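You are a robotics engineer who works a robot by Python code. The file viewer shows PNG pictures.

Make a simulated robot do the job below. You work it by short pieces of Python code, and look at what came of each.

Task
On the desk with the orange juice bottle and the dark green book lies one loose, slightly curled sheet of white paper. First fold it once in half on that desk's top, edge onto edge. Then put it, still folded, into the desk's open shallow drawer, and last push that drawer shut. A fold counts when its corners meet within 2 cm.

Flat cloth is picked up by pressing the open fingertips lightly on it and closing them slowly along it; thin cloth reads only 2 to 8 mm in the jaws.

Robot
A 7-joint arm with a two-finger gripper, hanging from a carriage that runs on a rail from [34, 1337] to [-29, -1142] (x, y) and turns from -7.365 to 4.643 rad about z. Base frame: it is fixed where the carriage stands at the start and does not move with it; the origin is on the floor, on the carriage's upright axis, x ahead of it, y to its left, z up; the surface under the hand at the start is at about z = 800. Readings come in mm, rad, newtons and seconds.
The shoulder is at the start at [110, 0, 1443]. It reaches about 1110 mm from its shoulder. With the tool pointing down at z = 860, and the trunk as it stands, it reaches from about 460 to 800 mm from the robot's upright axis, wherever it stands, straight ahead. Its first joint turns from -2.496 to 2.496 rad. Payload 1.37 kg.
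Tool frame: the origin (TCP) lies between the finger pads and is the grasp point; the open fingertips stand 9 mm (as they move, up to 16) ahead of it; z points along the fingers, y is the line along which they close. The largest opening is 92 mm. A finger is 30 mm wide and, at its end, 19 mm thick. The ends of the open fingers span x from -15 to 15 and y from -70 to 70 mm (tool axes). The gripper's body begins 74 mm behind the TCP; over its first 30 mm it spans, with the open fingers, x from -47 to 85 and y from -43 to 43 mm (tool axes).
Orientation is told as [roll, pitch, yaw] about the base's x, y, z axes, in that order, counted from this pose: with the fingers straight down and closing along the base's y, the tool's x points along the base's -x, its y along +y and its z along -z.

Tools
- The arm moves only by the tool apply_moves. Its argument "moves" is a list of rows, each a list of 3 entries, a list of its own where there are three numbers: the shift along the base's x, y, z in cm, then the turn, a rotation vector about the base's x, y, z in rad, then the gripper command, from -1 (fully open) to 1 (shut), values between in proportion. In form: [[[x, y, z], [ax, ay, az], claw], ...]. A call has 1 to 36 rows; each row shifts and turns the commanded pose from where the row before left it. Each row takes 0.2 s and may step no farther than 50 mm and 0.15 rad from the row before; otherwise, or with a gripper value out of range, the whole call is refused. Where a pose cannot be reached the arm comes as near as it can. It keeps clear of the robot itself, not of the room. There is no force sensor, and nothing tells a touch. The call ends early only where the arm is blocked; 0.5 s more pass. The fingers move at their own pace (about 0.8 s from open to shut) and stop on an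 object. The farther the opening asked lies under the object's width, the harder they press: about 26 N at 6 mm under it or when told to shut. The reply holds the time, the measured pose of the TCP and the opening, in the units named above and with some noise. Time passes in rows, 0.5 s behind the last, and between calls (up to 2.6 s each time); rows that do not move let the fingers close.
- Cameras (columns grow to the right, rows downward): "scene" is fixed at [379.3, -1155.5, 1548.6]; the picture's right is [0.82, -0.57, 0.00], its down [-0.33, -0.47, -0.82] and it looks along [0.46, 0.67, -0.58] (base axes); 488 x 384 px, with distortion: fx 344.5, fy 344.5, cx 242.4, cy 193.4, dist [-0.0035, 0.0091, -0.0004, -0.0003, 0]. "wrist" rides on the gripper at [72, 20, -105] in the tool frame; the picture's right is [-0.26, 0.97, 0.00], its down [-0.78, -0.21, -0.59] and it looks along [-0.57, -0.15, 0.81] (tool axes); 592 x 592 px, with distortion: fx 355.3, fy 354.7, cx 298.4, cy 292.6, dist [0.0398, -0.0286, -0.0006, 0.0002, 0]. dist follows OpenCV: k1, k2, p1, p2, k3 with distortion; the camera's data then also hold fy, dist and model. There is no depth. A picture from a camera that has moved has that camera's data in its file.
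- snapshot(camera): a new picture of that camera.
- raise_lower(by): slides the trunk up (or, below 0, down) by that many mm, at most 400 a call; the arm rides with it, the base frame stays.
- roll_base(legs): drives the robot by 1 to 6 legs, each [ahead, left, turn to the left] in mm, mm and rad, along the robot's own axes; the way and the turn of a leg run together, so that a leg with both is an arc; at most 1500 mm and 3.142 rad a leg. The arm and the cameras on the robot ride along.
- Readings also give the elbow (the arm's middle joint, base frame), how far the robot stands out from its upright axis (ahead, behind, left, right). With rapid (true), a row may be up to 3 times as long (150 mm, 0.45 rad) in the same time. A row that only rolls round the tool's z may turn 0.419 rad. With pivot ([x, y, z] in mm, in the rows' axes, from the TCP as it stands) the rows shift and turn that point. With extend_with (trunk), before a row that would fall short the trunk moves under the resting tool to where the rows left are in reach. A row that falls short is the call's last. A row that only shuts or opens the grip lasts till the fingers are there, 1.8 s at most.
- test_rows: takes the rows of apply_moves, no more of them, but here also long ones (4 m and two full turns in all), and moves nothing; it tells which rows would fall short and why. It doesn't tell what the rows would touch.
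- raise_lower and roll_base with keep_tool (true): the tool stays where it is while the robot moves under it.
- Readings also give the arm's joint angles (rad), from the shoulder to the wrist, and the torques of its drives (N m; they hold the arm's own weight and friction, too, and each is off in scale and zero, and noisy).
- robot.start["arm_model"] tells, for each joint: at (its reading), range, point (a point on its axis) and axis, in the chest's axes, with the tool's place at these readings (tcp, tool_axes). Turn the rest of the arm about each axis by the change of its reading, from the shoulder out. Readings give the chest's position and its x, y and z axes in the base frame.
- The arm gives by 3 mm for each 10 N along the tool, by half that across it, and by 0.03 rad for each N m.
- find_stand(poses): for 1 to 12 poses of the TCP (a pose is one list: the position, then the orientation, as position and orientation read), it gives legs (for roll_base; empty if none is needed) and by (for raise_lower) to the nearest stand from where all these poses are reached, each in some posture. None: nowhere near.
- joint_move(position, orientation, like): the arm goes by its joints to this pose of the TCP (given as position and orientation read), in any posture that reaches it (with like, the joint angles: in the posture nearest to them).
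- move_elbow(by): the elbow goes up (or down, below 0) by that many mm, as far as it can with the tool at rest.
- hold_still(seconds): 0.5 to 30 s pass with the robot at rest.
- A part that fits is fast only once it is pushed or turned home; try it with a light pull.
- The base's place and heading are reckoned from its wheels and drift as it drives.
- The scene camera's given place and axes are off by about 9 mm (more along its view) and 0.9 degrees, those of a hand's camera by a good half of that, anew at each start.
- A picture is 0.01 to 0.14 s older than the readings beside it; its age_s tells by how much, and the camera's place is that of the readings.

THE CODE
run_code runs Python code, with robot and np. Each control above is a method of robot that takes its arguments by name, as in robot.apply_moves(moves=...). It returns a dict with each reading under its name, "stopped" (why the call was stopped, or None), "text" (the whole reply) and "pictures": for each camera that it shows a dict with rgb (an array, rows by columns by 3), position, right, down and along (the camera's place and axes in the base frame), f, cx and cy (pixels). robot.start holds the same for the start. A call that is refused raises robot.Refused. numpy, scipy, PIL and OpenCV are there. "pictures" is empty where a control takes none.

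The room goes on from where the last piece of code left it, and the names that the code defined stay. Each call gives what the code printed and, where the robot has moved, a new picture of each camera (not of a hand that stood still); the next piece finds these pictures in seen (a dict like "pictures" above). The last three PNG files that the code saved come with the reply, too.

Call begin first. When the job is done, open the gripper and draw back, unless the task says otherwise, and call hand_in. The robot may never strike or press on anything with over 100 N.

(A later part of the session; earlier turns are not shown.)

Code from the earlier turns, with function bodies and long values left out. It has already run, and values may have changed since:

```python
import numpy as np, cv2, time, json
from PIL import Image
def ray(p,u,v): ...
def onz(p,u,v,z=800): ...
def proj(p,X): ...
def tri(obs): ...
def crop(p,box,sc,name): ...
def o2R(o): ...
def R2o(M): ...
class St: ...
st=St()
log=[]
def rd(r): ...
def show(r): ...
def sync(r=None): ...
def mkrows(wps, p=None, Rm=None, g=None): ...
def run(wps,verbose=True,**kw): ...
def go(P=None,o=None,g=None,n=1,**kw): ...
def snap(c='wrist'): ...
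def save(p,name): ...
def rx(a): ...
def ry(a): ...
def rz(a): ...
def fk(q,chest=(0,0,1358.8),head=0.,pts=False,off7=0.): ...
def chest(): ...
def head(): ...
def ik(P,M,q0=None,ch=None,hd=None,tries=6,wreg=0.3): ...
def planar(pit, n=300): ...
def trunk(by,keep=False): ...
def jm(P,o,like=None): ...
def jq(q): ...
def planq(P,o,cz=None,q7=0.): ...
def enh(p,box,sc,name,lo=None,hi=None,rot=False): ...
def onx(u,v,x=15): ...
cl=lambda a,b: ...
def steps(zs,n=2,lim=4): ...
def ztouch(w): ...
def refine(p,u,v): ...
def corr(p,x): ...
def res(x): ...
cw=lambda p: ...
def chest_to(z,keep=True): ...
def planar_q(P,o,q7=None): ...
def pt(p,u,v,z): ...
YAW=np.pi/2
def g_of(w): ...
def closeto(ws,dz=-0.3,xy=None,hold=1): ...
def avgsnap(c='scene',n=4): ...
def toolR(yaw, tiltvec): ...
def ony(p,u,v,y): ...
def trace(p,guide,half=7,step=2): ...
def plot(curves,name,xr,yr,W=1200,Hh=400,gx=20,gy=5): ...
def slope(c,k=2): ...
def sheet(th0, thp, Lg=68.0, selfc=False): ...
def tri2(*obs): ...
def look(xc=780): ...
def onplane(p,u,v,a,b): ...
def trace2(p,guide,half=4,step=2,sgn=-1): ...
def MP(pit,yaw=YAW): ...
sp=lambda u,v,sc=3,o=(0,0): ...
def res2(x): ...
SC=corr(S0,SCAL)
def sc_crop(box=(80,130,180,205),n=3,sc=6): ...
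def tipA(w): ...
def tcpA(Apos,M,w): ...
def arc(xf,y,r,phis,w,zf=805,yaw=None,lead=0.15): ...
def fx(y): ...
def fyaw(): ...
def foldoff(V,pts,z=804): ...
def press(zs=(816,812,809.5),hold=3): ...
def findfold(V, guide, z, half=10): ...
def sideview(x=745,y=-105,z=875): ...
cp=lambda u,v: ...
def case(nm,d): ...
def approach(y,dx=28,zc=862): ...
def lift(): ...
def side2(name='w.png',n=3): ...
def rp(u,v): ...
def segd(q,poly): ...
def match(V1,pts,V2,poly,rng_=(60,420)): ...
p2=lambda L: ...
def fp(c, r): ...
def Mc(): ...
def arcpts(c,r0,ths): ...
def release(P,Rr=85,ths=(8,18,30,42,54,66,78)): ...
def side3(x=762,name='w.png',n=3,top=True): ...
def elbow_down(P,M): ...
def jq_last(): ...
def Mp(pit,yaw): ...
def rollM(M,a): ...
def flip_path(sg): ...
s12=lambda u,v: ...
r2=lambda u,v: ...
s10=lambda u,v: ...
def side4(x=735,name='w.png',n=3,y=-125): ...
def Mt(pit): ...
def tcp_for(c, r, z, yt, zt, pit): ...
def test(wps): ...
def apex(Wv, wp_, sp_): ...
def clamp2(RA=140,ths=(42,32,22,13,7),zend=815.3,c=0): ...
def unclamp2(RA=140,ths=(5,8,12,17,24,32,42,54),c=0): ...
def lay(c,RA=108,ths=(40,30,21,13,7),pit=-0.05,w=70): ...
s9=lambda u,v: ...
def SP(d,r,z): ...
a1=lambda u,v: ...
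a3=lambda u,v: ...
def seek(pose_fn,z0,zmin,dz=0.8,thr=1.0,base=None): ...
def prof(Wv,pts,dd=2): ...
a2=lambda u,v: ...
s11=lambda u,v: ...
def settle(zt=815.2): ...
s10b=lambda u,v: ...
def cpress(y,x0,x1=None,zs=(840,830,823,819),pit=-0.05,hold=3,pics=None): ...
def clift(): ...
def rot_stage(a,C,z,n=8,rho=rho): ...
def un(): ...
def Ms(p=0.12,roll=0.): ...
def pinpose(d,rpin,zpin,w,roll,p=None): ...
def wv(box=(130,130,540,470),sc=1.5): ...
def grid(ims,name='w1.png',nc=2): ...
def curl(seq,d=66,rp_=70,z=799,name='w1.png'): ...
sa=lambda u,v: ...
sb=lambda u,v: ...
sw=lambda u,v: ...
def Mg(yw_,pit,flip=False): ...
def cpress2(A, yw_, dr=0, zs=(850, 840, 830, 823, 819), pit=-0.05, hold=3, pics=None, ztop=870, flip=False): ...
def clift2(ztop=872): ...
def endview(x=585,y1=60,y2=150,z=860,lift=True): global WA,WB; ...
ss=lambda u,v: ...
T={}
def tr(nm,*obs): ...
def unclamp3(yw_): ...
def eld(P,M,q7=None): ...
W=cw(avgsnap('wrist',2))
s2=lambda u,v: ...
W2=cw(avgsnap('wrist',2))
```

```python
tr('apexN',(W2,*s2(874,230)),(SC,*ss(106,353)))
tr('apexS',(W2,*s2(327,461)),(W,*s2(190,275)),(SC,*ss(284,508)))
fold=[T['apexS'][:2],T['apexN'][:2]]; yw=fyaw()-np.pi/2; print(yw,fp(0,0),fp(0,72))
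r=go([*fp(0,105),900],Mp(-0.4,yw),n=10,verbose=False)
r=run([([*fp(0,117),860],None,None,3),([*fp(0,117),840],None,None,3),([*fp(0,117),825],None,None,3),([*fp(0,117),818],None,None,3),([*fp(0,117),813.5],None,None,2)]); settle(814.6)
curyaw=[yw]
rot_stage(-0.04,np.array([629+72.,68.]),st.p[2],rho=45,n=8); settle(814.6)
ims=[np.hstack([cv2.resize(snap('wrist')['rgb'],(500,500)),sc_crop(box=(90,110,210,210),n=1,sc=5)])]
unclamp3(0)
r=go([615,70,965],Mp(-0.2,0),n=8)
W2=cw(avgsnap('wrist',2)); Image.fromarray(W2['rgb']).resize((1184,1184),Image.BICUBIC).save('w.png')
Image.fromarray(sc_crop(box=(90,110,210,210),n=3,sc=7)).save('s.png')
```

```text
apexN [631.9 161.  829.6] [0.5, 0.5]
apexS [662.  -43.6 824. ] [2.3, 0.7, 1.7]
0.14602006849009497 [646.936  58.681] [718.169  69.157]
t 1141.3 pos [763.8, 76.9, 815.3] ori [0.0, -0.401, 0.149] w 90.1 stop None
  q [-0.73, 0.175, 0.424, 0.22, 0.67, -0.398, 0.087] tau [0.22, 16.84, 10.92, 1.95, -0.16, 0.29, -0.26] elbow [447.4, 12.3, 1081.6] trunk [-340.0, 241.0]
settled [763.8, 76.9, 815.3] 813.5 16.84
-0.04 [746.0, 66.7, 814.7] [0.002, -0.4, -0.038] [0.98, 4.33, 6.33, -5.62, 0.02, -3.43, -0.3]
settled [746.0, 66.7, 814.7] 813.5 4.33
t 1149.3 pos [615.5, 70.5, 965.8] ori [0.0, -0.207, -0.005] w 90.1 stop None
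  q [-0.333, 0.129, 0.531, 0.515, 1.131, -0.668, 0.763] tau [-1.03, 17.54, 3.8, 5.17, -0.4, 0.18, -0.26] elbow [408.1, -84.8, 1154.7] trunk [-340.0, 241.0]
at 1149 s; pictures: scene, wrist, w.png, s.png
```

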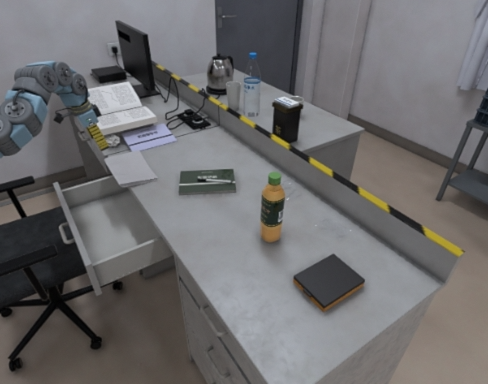

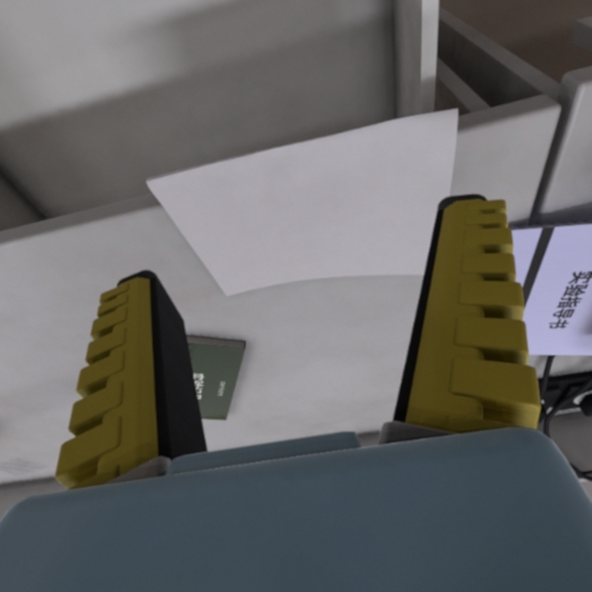

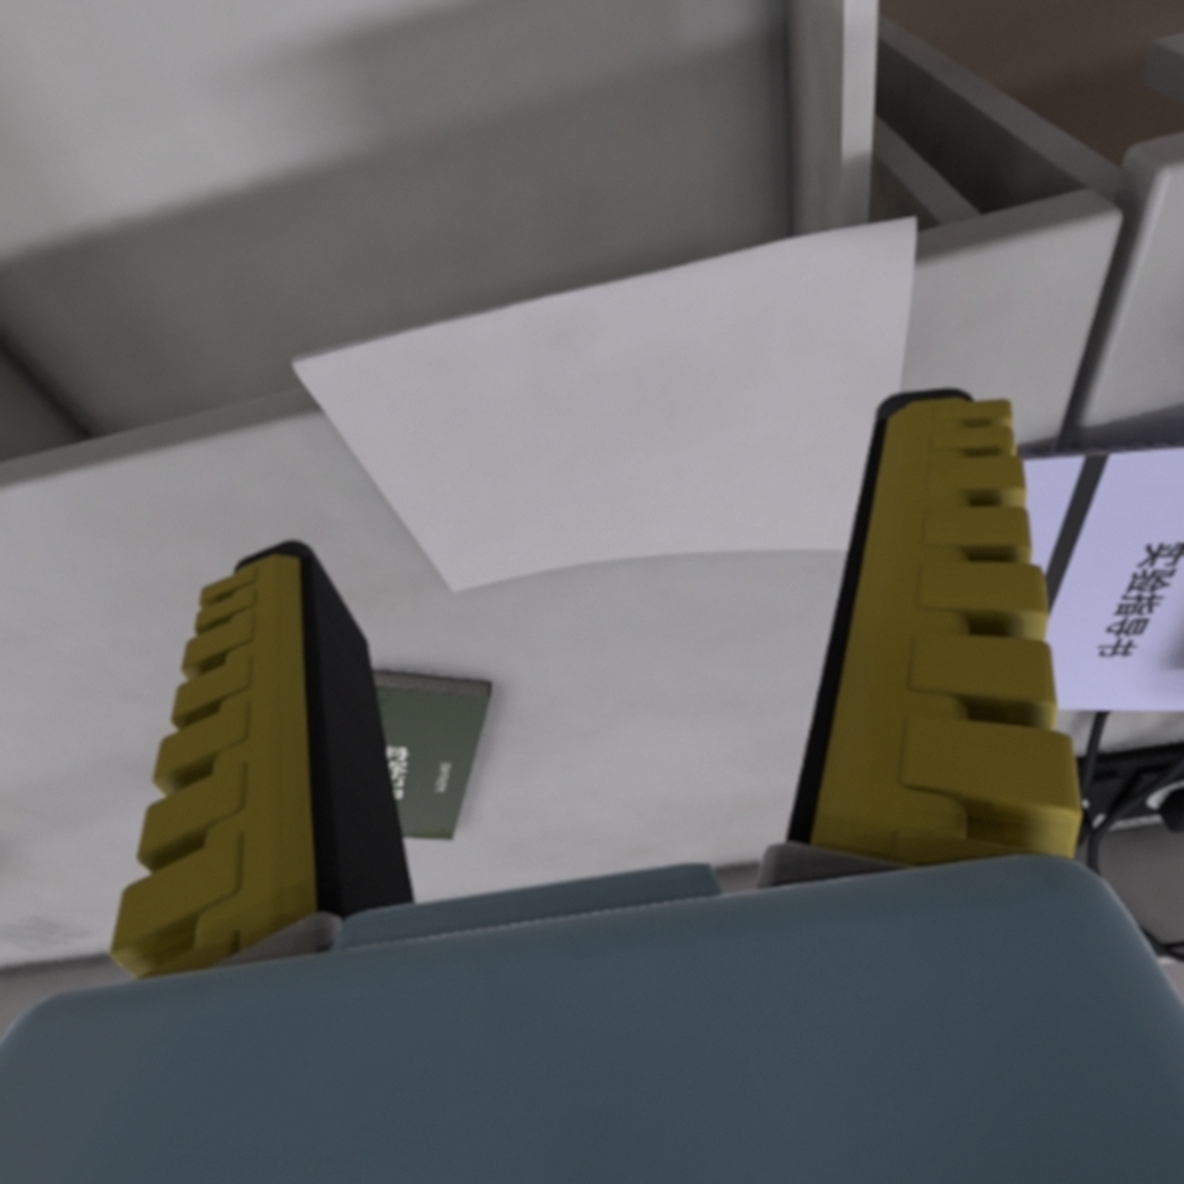

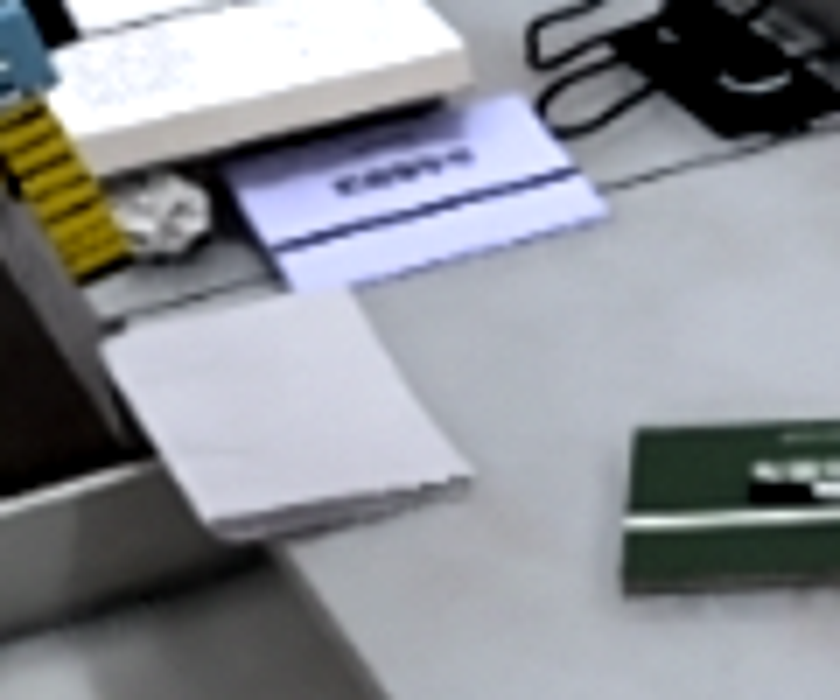

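```python
tr('apexN',(W2,*s2(916,217)),(SC,*ss(101,341)))
tr('apexS',(W2,*s2(292,362)),(SC,*ss(208,527)))
fold=[T['apexS'][:2],T['apexN'][:2]]; yw=fyaw()-np.pi/2; print(yw,fp(0,0))
r=go([600,70,950],MP(-0.3,YAW),n=10,verbose=False)
r=go([589,70,929],MP(-0.6,YAW),n=5,verbose=False)
r=go([586,70,890],MP(-1.25,YAW),n=8,verbose=False)
r=go([589,70,827],MP(-1.25,YAW),n=5)
Wv=cw(avgsnap('wrist',2)); Image.fromarray(Wv['rgb']).resize((1184,1184),Image.BICUBIC).save('w.png')
L=128; xe=772; yy=70
def arc(th,yaw,L=L,xe=xe,yy=yy): return [xe-L*np.cos(th),yy,803+L*np.sin(th)],MP(-min(1.25,np.pi/2-th),yaw),None,1
wps=[([644,70,816],None,None,1)]+[arc(t,YAW) for t in (0.32,0.6,0.9,1.2,1.57)]+[([750,70,960],MP(0,YAW),None,1),(None,MP(0,0),None,1),(None,MP(0,-YAW),None,1),([760,70,945],MP(-0.4,-YAW),None,1)]+[arc(t,-YAW) for t in (0.9,0.6,0.32,0.1)]
test(wps)
```

```text
apexN [632.2 174.6 829.9] [0.9, 0.9]
apexS [623.3 -34.1 820.4] [1.1, 1.1]
-0.0426136549776126 [627.741  70.276]
t 1156.9 pos [588.4, 69.7, 827.8] ori [-1.257, 0.001, 1.569] w 90.1 stop None
  q [-0.724, -0.124, 0.241, 0.445, -0.857, -0.269, -0.045] tau [0.62, 6.75, 4.92, 6.88, -1.39, 0.21, -0.15] elbow [181.5, -74.9, 954.4] trunk [-340.0, 241.0]
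every row is in reach
at 1157 s; pictures: scene, wrist, w.png
```

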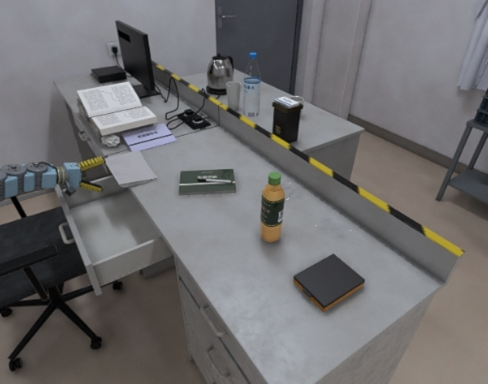

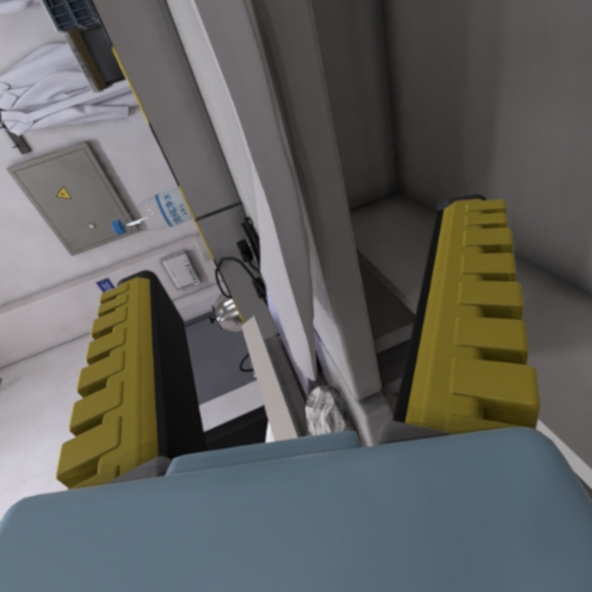

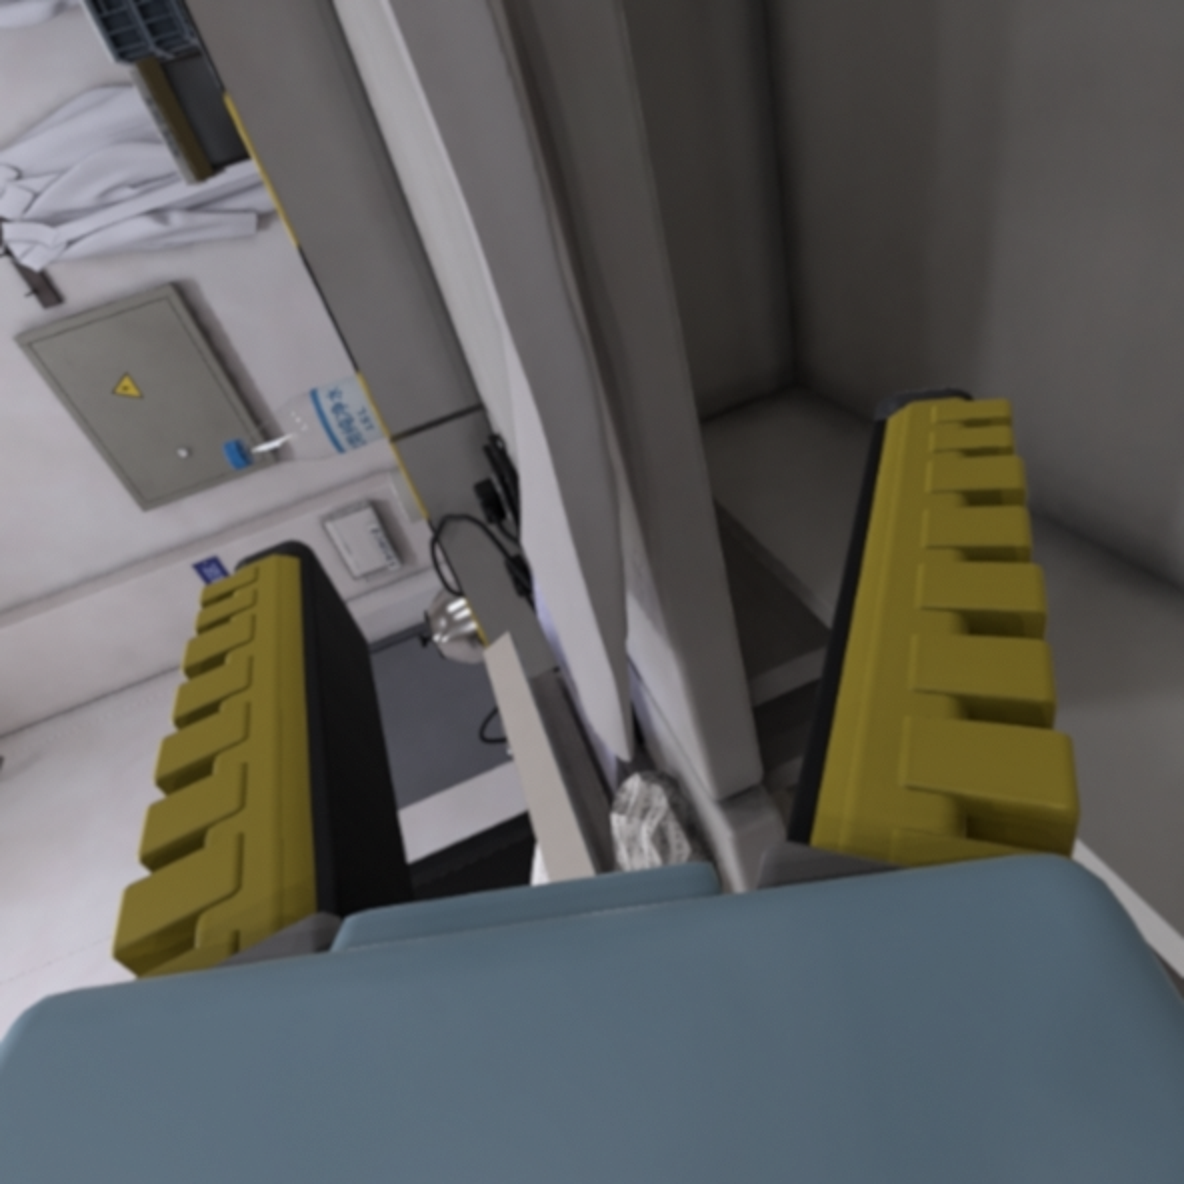

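```python
Mq=MP(-1.25,YAW-0.04)
ims=[]
r=run([([612,70,822],Mq,g_of(60),4),([635,70,817],None,g_of(40),5),(None,None,None,2)]); ims.append(wv((120,60,480,460),1.5))
for w,z in [(26,816),(14,815),(5,814)]:
    r=run([([635,70,z],None,g_of(w),2),(None,None,None,3)],verbose=False); print(r['width'],r['position']); ims.append(wv((120,60,480,460),1.5))
grid(ims)
Image.fromarray(sc_crop(box=(90,110,210,210),n=2,sc=7)).save('s.png')
```

```text
t 1159.1 pos [636.0, 69.4, 817.6] ori [-1.256, -0.039, 1.554] w 40.8 stop None
  q [-0.691, -0.079, 0.241, 0.4, -0.853, -0.229, -0.005] tau [-0.6, 9.94, 5.93, 7.02, -1.06, 0.13, -0.15] elbow [215.6, -54.2, 949.4] trunk [-340.0, 241.0]
27.1 [635.4, 70.4, 817.4]
15.6 [636.3, 69.2, 816.0]
5.7 [636.1, 70.0, 813.5]
at 1165 s; pictures: scene, wrist, w1.png, s.png
```

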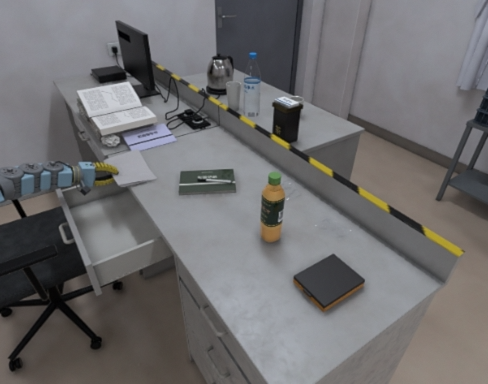

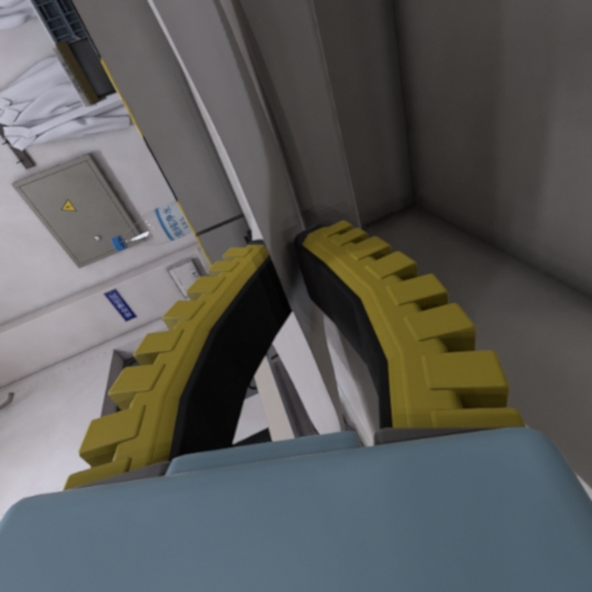

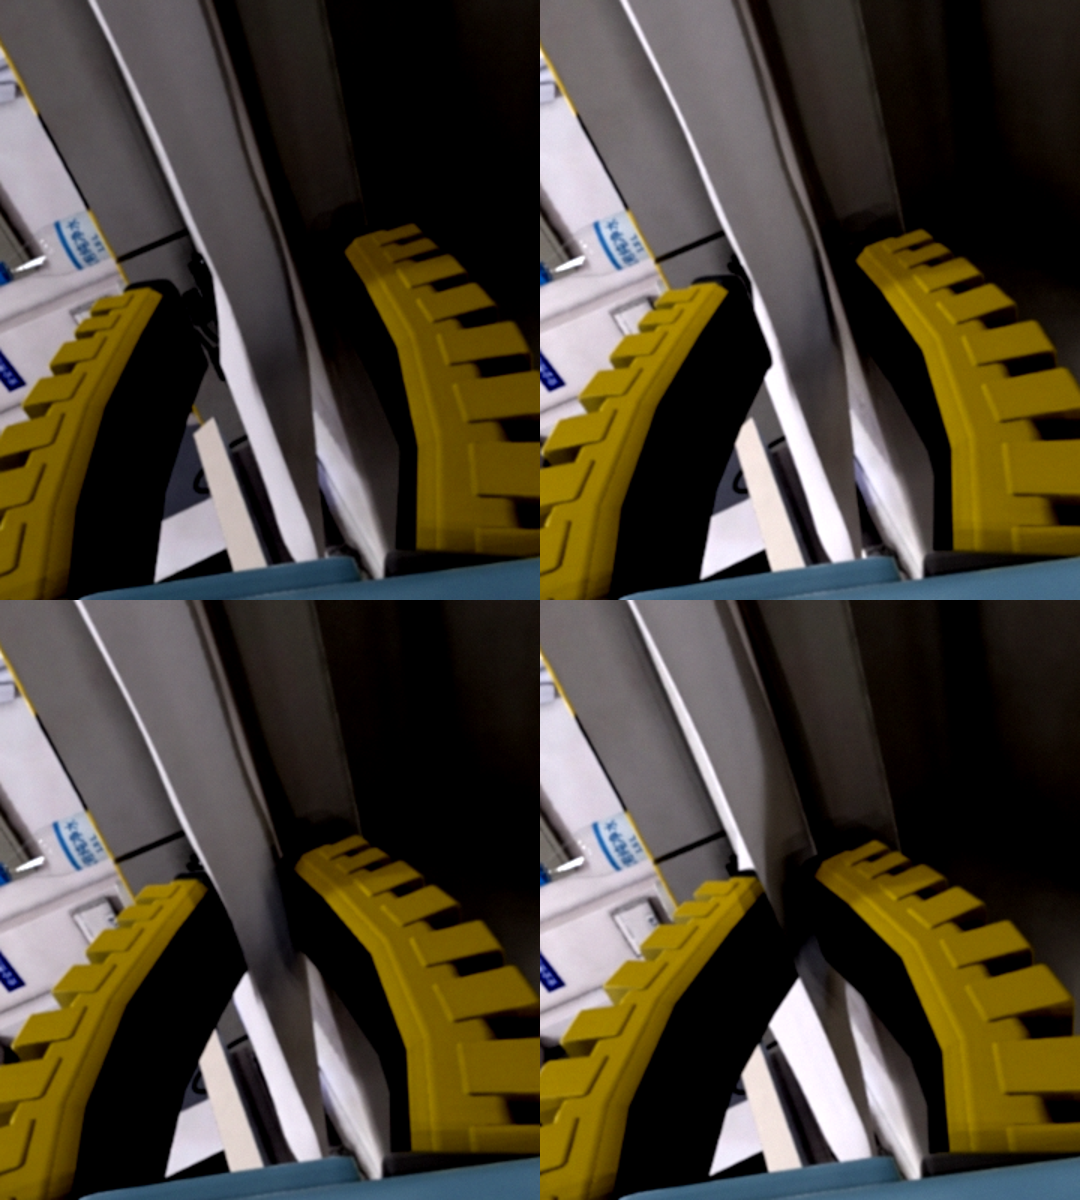

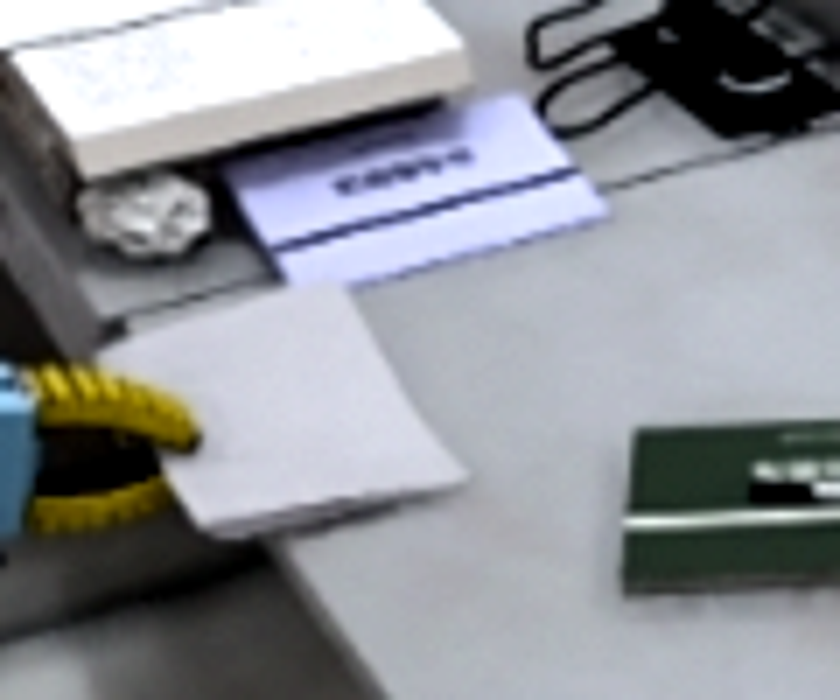

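```python
r=run([(None,None,g_of(3.6),1),(None,None,None,5)],verbose=False); print(r['width'])
xe=635+136; L=136.5
def arc(th,yaw,L=L,xe=xe,yy=70,n=1,z0=802): return [xe-L*np.cos(th),yy,z0+L*np.sin(th)],MP(-min(1.25,np.pi/2-th),yaw),None,n
bx5=(80,95,210,210)
def both(): return np.hstack([cv2.resize(snap('wrist')['rgb'],(575,575)),sc_crop(box=bx5,n=2,sc=5)])
ims=[]
r=run([arc(t,YAW-0.04,n=3) for t in (0.2,0.32,0.45,0.6)]); ims.append(both())
r=run([arc(t,YAW-0.04,n=3) for t in (0.75,0.9,1.05)]); ims.append(both())
Image.fromarray(np.vstack(ims)).save('s.png')
```

```text
4.1
t 1169.2 pos [659.4, 70.6, 880.1] ori [-0.968, -0.03, 1.549] w 4.1 stop None
  q [-0.581, -0.059, 0.483, 0.489, 0.113, -0.354, -0.428] tau [-0.81, 13.46, 7.22, 6.3, -1.4, 0.83, -0.15] elbow [288.3, -90.7, 1036.2] trunk [-340.0, 241.0]
t 1171.8 pos [702.5, 71.0, 921.3] ori [-0.523, -0.018, 1.54] w 4.1 stop None
  q [-0.483, 0.087, 0.485, 0.452, 0.71, -0.515, -0.901] tau [-0.79, 20.3, 7.63, 4.39, -0.81, 0.76, -0.2] elbow [394.0, -59.5, 1102.3] trunk [-340.0, 241.0]
at 1172 s; pictures: scene, wrist, s.png
```

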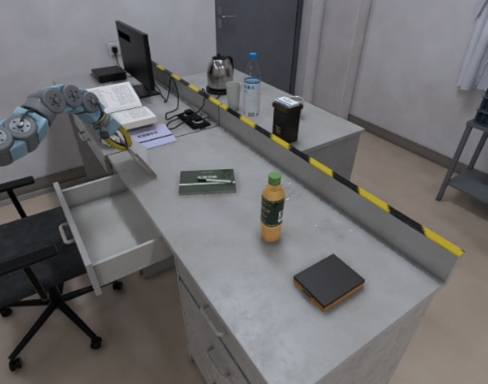

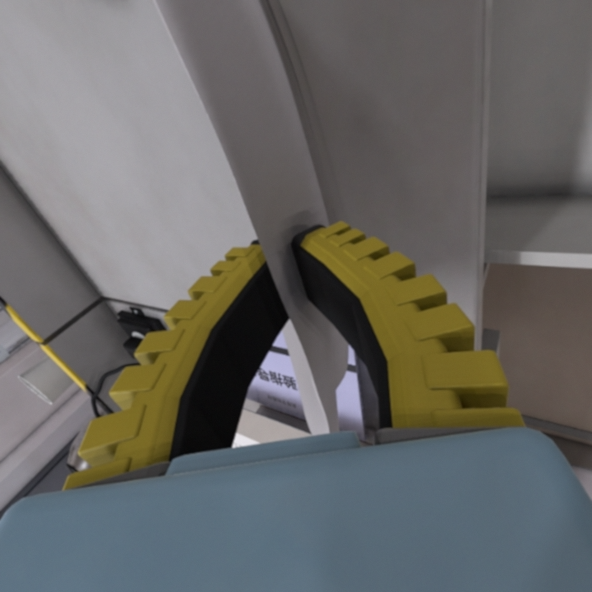

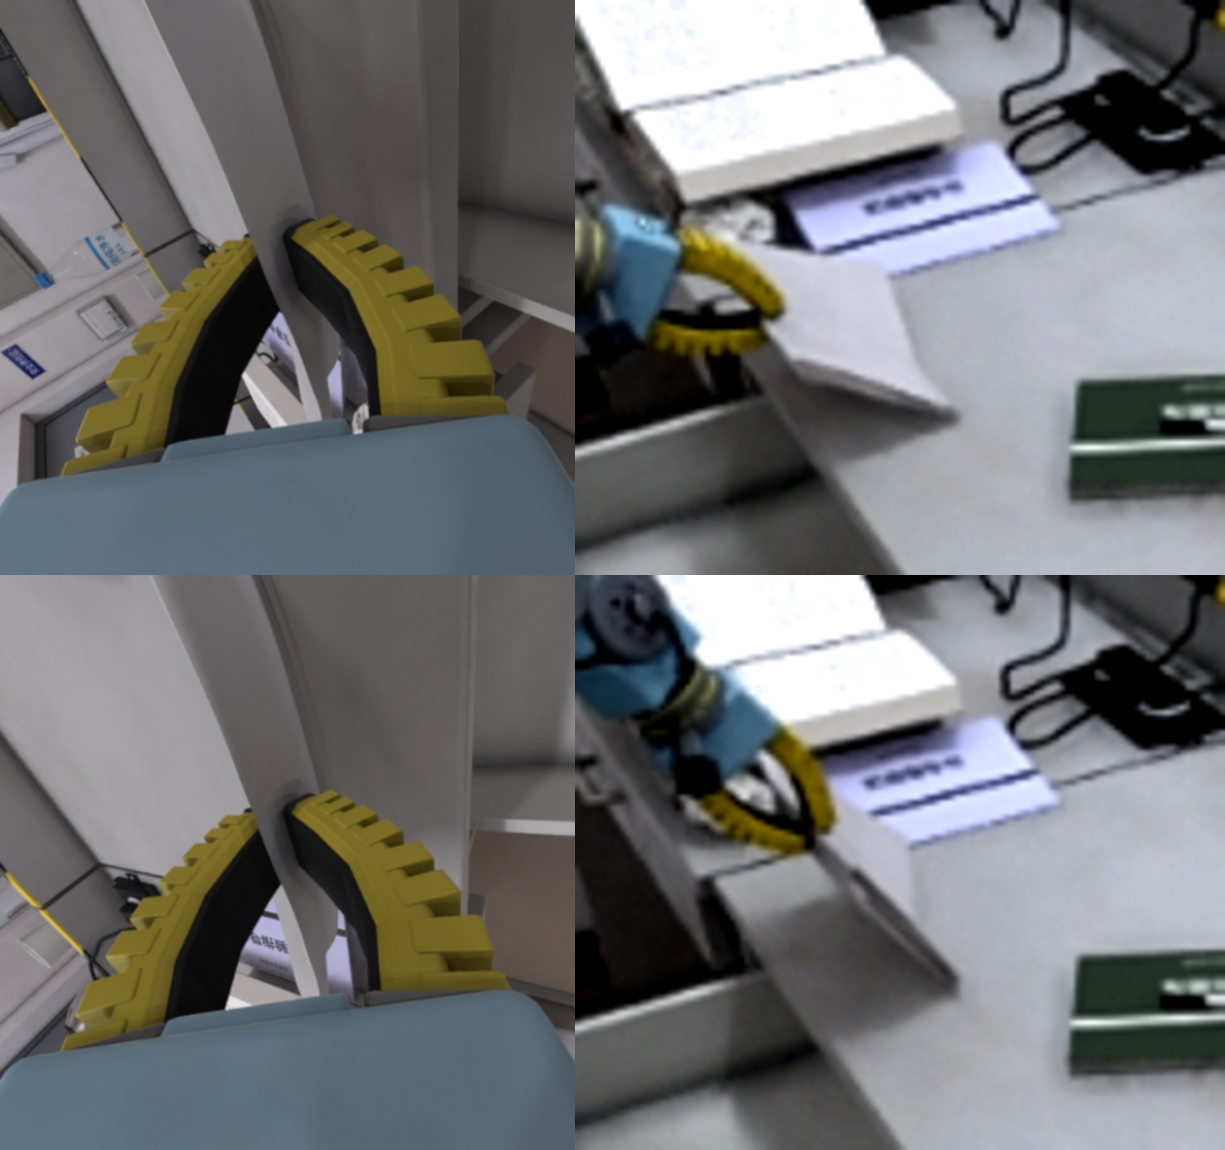

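```python
ims=[]
r=run([arc(1.2,YAW-0.04,n=3,L=138),([742,70,945],MP(-0.2,YAW-0.04),None,4),([745,70,962],MP(0,YAW-0.04),None,4),(None,None,None,3)]); ims.append(both())
r=run([([735,70,962],MP(0,0.75),None,10),([735,70,962],MP(0,0),None,10),(None,None,None,3)]); ims.append(both())
Image.fromarray(np.vstack(ims)).save('s.png')
```

```text
t 1175.3 pos [746.2, 69.3, 961.3] ori [-0.001, -0.002, 1.53] w 4.1 stop None
  q [-0.763, 0.328, 0.48, 0.182, 0.499, -0.632, -1.468] tau [-0.44, 21.58, 8.52, 6.13, 0.01, 0.02, -0.06] elbow [518.5, 54.2, 1209.0] trunk [-340.0, 241.0]
t 1181.1 pos [735.0, 69.9, 962.1] ori [-0.002, 0.002, 0.0] w 4.1 stop None
  q [-1.007, 0.468, 0.588, -0.003, 0.155, -0.497, -0.178] tau [-1.0, 17.76, 1.83, 6.88, -0.12, -0.07, -0.11] elbow [521.2, 107.4, 1282.4] trunk [-340.0, 241.0]
at 1181 s; pictures: scene, wrist, s.png
```

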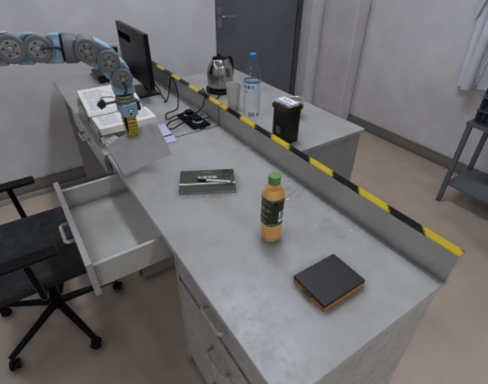

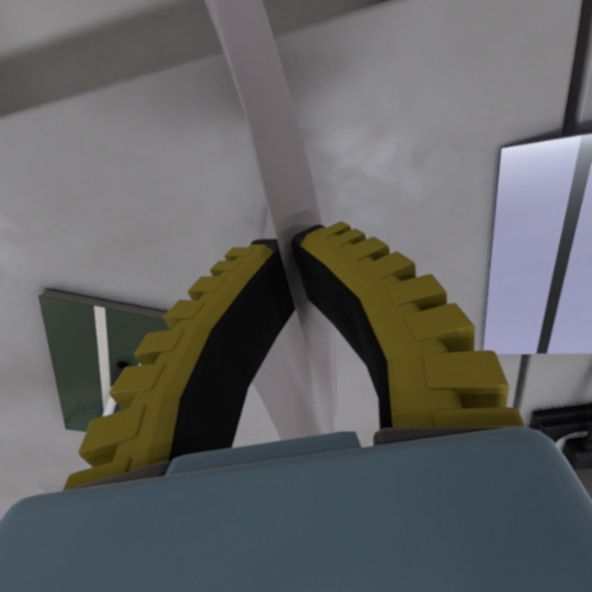

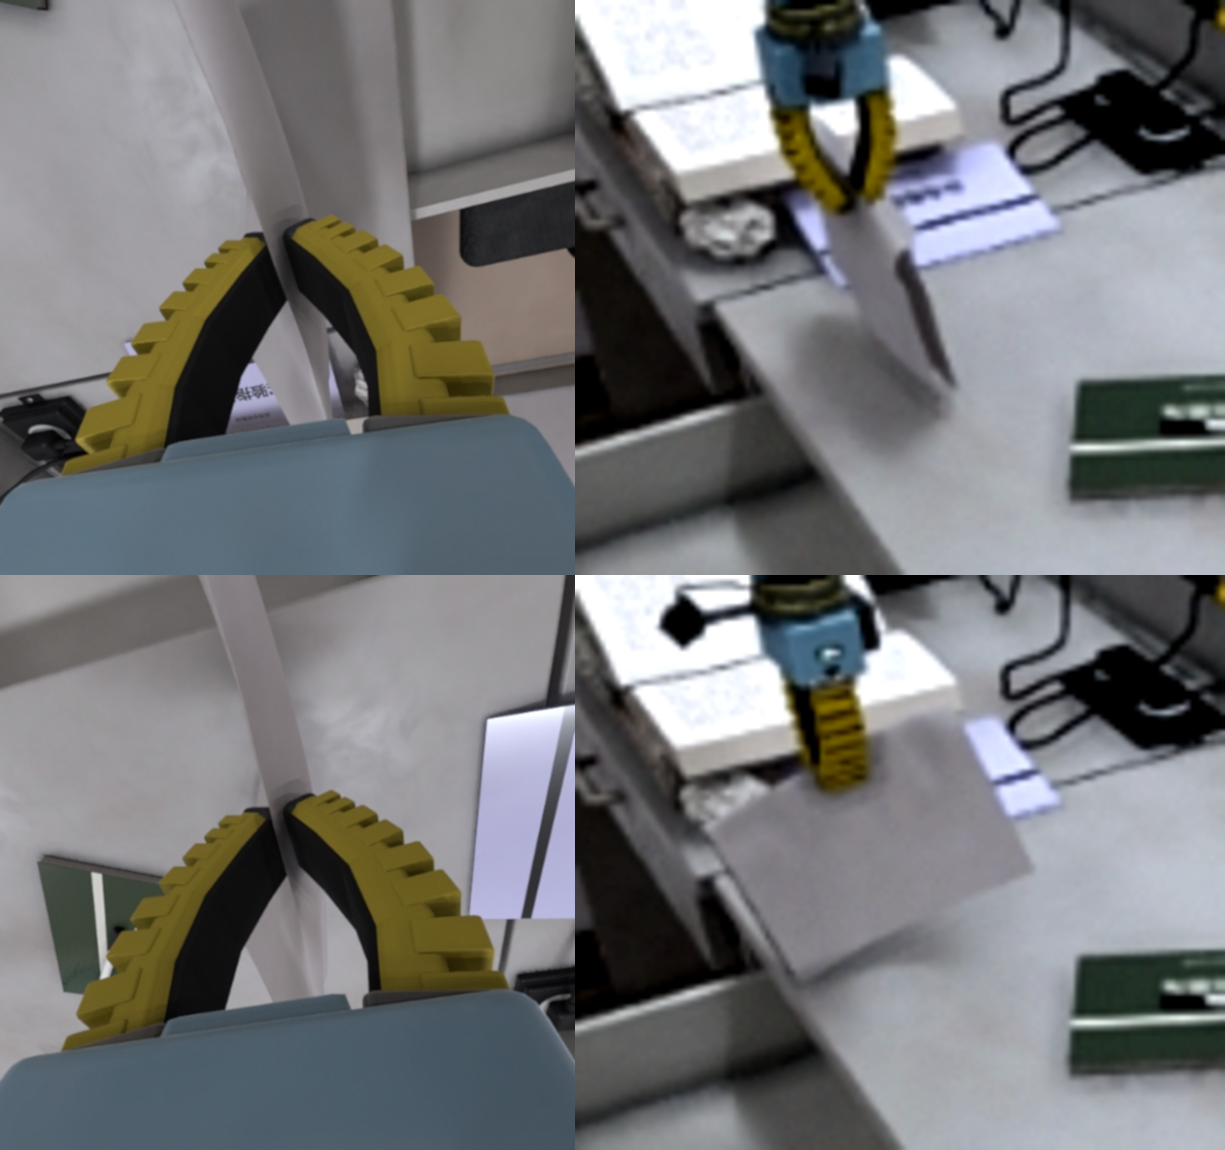

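```python
def elbow(by):
    r=rd(robot.move_elbow(by=float(by))); log.append({k:v for k,v in r.items() if k!='pictures'}); show(r); return r
r=elbow(-90)
ims=[]
r=run([([725,70,962],MP(0,-0.75),None,10),([725,70,962],MP(0,-YAW-0.04),None,10),(None,None,None,3)]); ims.append(both())
Image.fromarray(np.vstack(ims)).save('s.png')
```

```text
t 1183.5 pos [735.3, 70.1, 961.7] ori [-0.002, 0.002, 0.001] w 4.1 stop None
  q [-0.731, 0.304, 0.478, 0.216, 0.569, -0.653, 0.122] tau [-0.13, 22.97, 8.33, 6.74, -0.03, -0.06, -0.2] elbow [514.0, 42.6, 1198.5] trunk [-340.0, 241.0]
t 1188.7 pos [726.2, 69.6, 963.8] ori [0.001, 0.003, -1.612] w 4.1 stop None
  q [-1.079, 0.436, 0.63, 0.017, 0.251, -0.522, 1.438] tau [0.2, 15.07, 4.31, 6.24, -0.11, -0.03, -0.14] elbow [505.3, 107.7, 1272.2] trunk [-340.0, 241.0]
at 1189 s; pictures: scene, wrist, s.png
```

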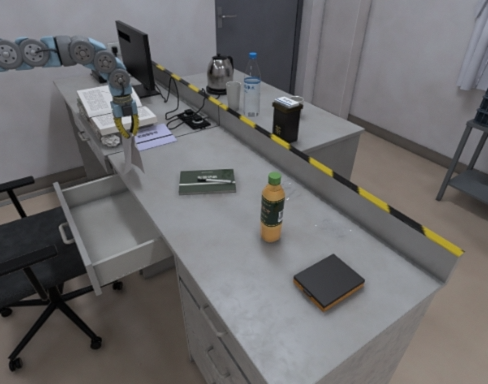

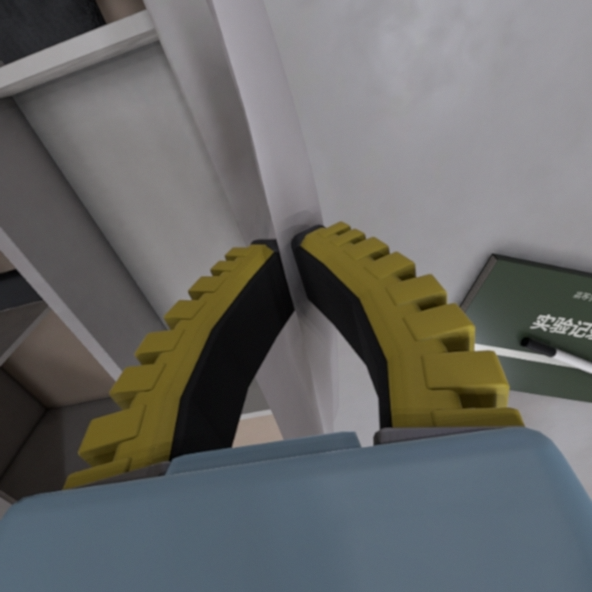

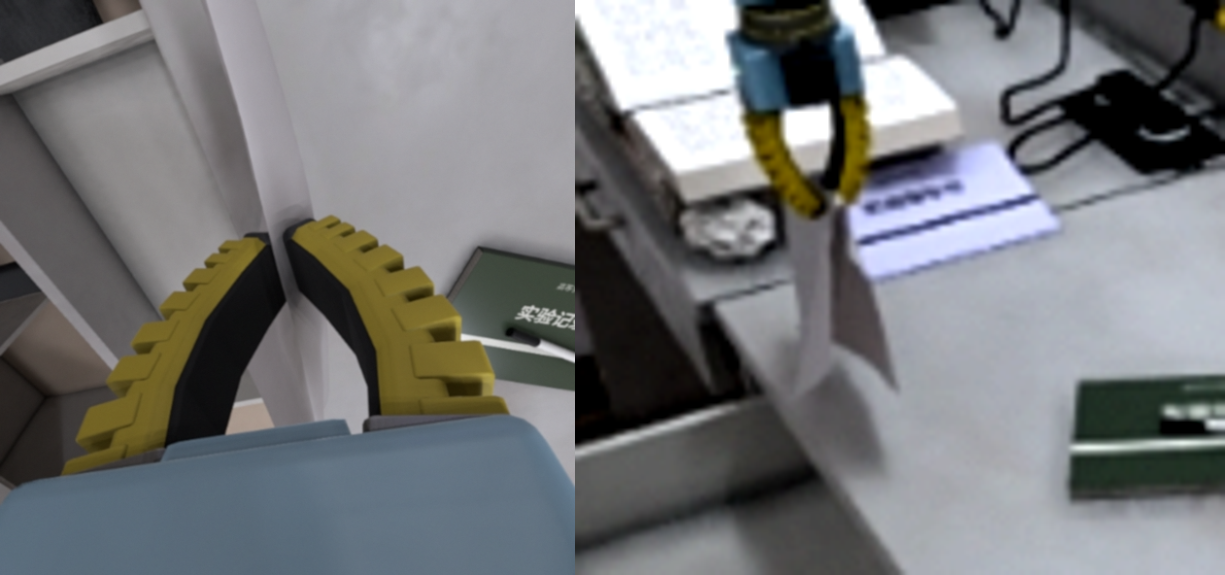

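```python
r=elbow(-90)
Y2=-YAW-0.03
wps=[([755,70,958],MP(-0.25,Y2),None,5),([762,70,945],MP(-0.5,Y2),None,5)]
path=[arc(t,Y2,xe=x_,n=3) for t,x_ in [(1.05,826),(0.9,812),(0.75,800),(0.6,790),(0.45,781),(0.32,775),(0.2,772),(0.1,771)]]
if test(wps+path):
    ims=[]
    r=run(wps+[(None,None,None,2)]); ims.append(both())
    r=run(path[:2]); ims.append(both())
    Image.fromarray(np.vstack(ims)).save('s.png')
```

```text
t 1191.9 pos [726.5, 69.8, 963.7] ori [0.001, 0.003, -1.612] w 4.1 stop None
  q [-0.637, 0.283, 0.445, 0.267, 0.621, -0.681, 1.813] tau [-0.74, 23.09, 7.18, 6.58, -0.1, 0.06, -0.11] elbow [505.2, 24.0, 1185.9] trunk [-340.0, 241.0]
every row is in reach
t 1194.9 pos [762.5, 70.9, 945.0] ori [0.493, 0.014, -1.601] w 4.1 stop None
  q [-0.628, 0.152, 0.517, 0.361, 0.749, -0.506, 2.075] tau [0.35, 20.4, 9.47, 5.0, -0.5, 0.74, -0.2] elbow [440.0, -28.8, 1130.1] trunk [-334.0, 247.0]
t 1197.6 pos [729.0, 71.1, 909.9] ori [0.666, 0.021, -1.592] w 4.1 stop None
  q [-0.565, 0.066, 0.511, 0.428, 0.634, -0.44, 2.285] tau [0.6, 18.37, 9.42, 4.7, -0.77, 0.93, -0.09] elbow [385.3, -58.8, 1082.7] trunk [-334.0, 247.0]
at 1198 s; pictures: scene, wrist, s.png
```

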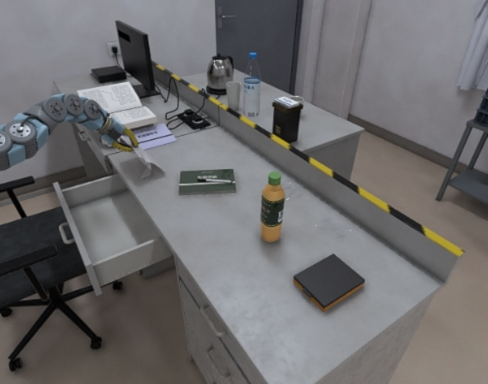

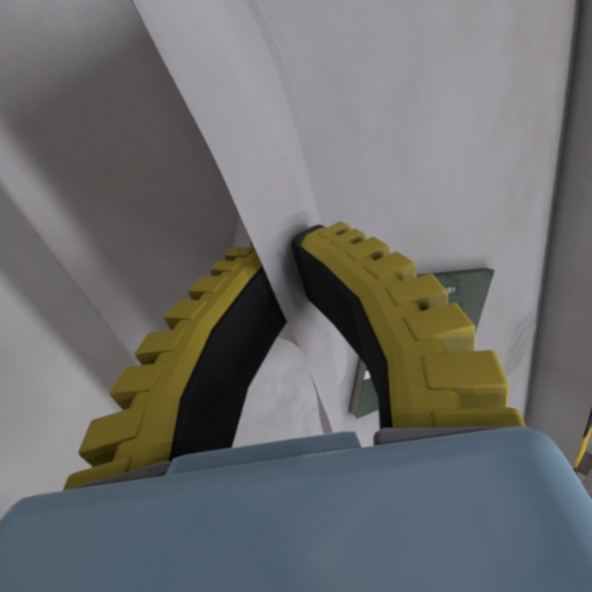

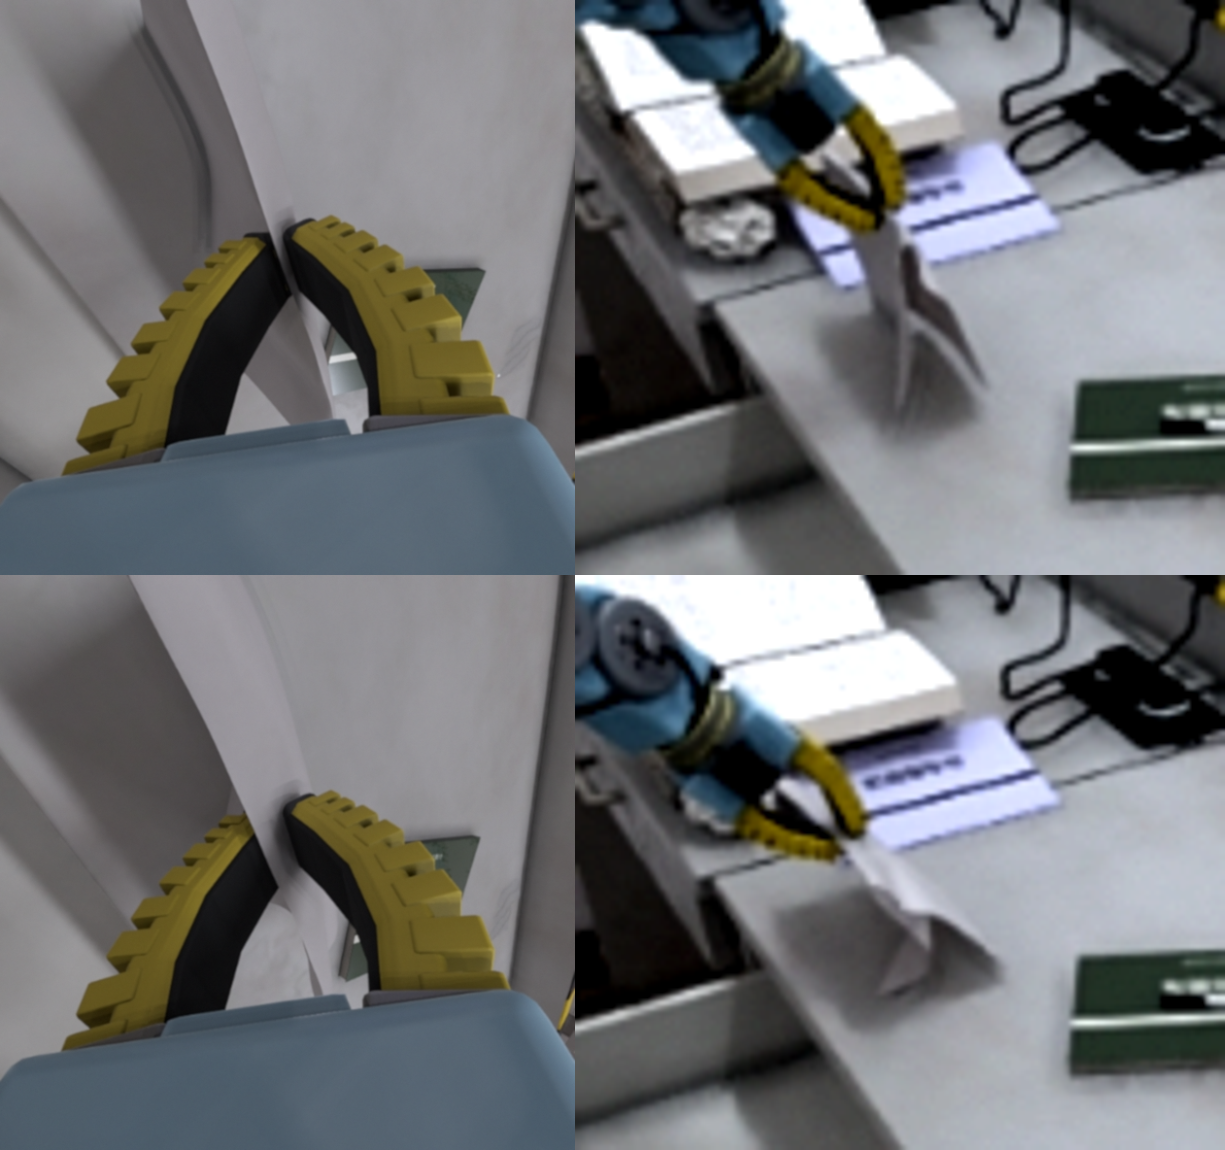

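```python
ims=[]
r=run([([735,70,935],MP(-0.6,Y2),None,3),([745,70,965],MP(-0.55,Y2),None,3),(None,None,None,4)]); ims.append(both())
Image.fromarray(np.vstack(ims)).save('s.png')
```

```text
t 1199.9 pos [745.7, 71.4, 964.5] ori [0.55, 0.02, -1.592] w 4.1 stop None
  q [-0.508, 0.136, 0.496, 0.426, 0.737, -0.527, 2.152] tau [-0.61, 20.81, 8.05, 4.55, -0.68, 0.72, -0.09] elbow [425.2, -46.9, 1124.1] trunk [-334.0, 247.0]
at 1200 s; pictures: scene, wrist, s.png
```

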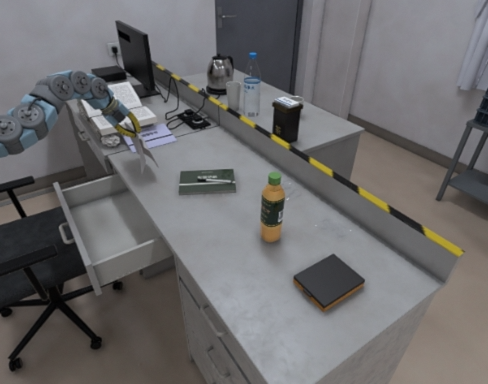

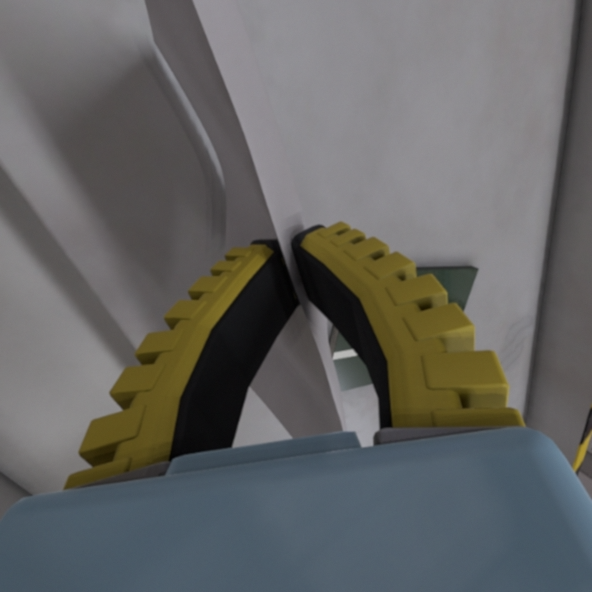

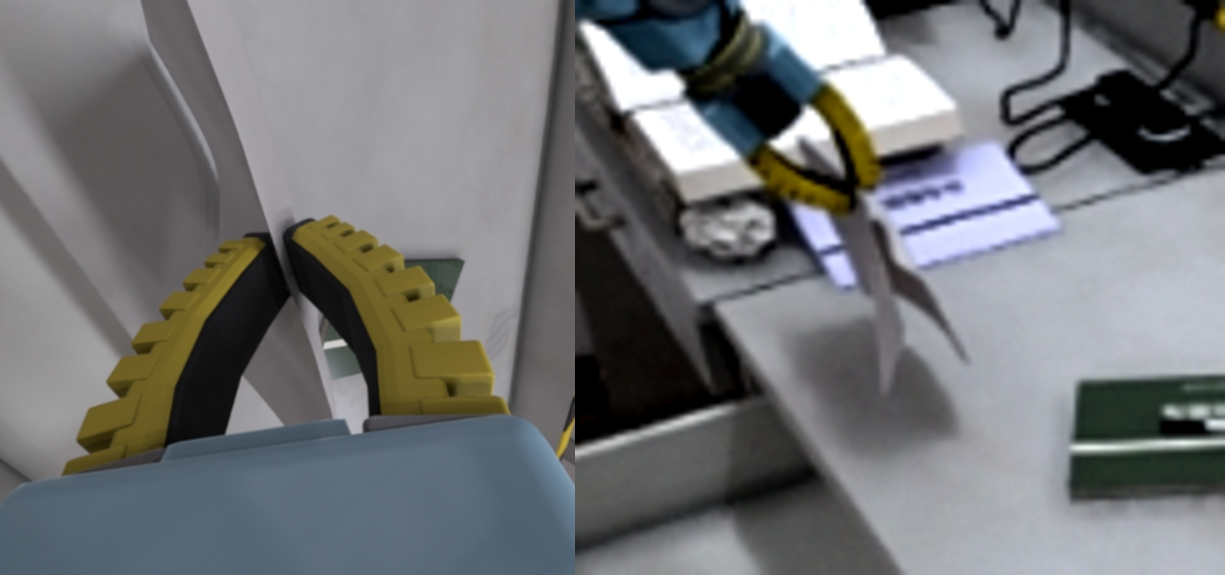

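```python
ims=[]
r=run([([745,70,960],MP(-0.85,Y2),None,6),(None,None,None,3)]); ims.append(both())
r=run([([745,70,955],MP(-1.1,Y2),None,6),(None,None,None,3)]); ims.append(both())
Image.fromarray(np.vstack(ims)).save('s.png')
```

```text
t 1202.2 pos [745.6, 68.7, 960.8] ori [0.843, 0.025, -1.593] w 4.1 stop None
  q [-0.499, 0.061, 0.504, 0.464, 0.51, -0.421, 2.347] tau [0.25, 19.22, 7.22, 4.79, -0.94, 0.87, -0.15] elbow [377.6, -68.2, 1089.1] trunk [-334.0, 247.0]
t 1204.9 pos [746.3, 69.9, 955.2] ori [1.097, 0.027, -1.58] w 4.1 stop None
  q [-0.552, 0.01, 0.476, 0.457, 0.148, -0.328, 2.55] tau [0.01, 16.44, 8.29, 5.14, -1.22, 0.8, -0.27] elbow [338.8, -69.7, 1049.2] trunk [-334.0, 247.0]
at 1205 s; pictures: scene, wrist, s.png
```

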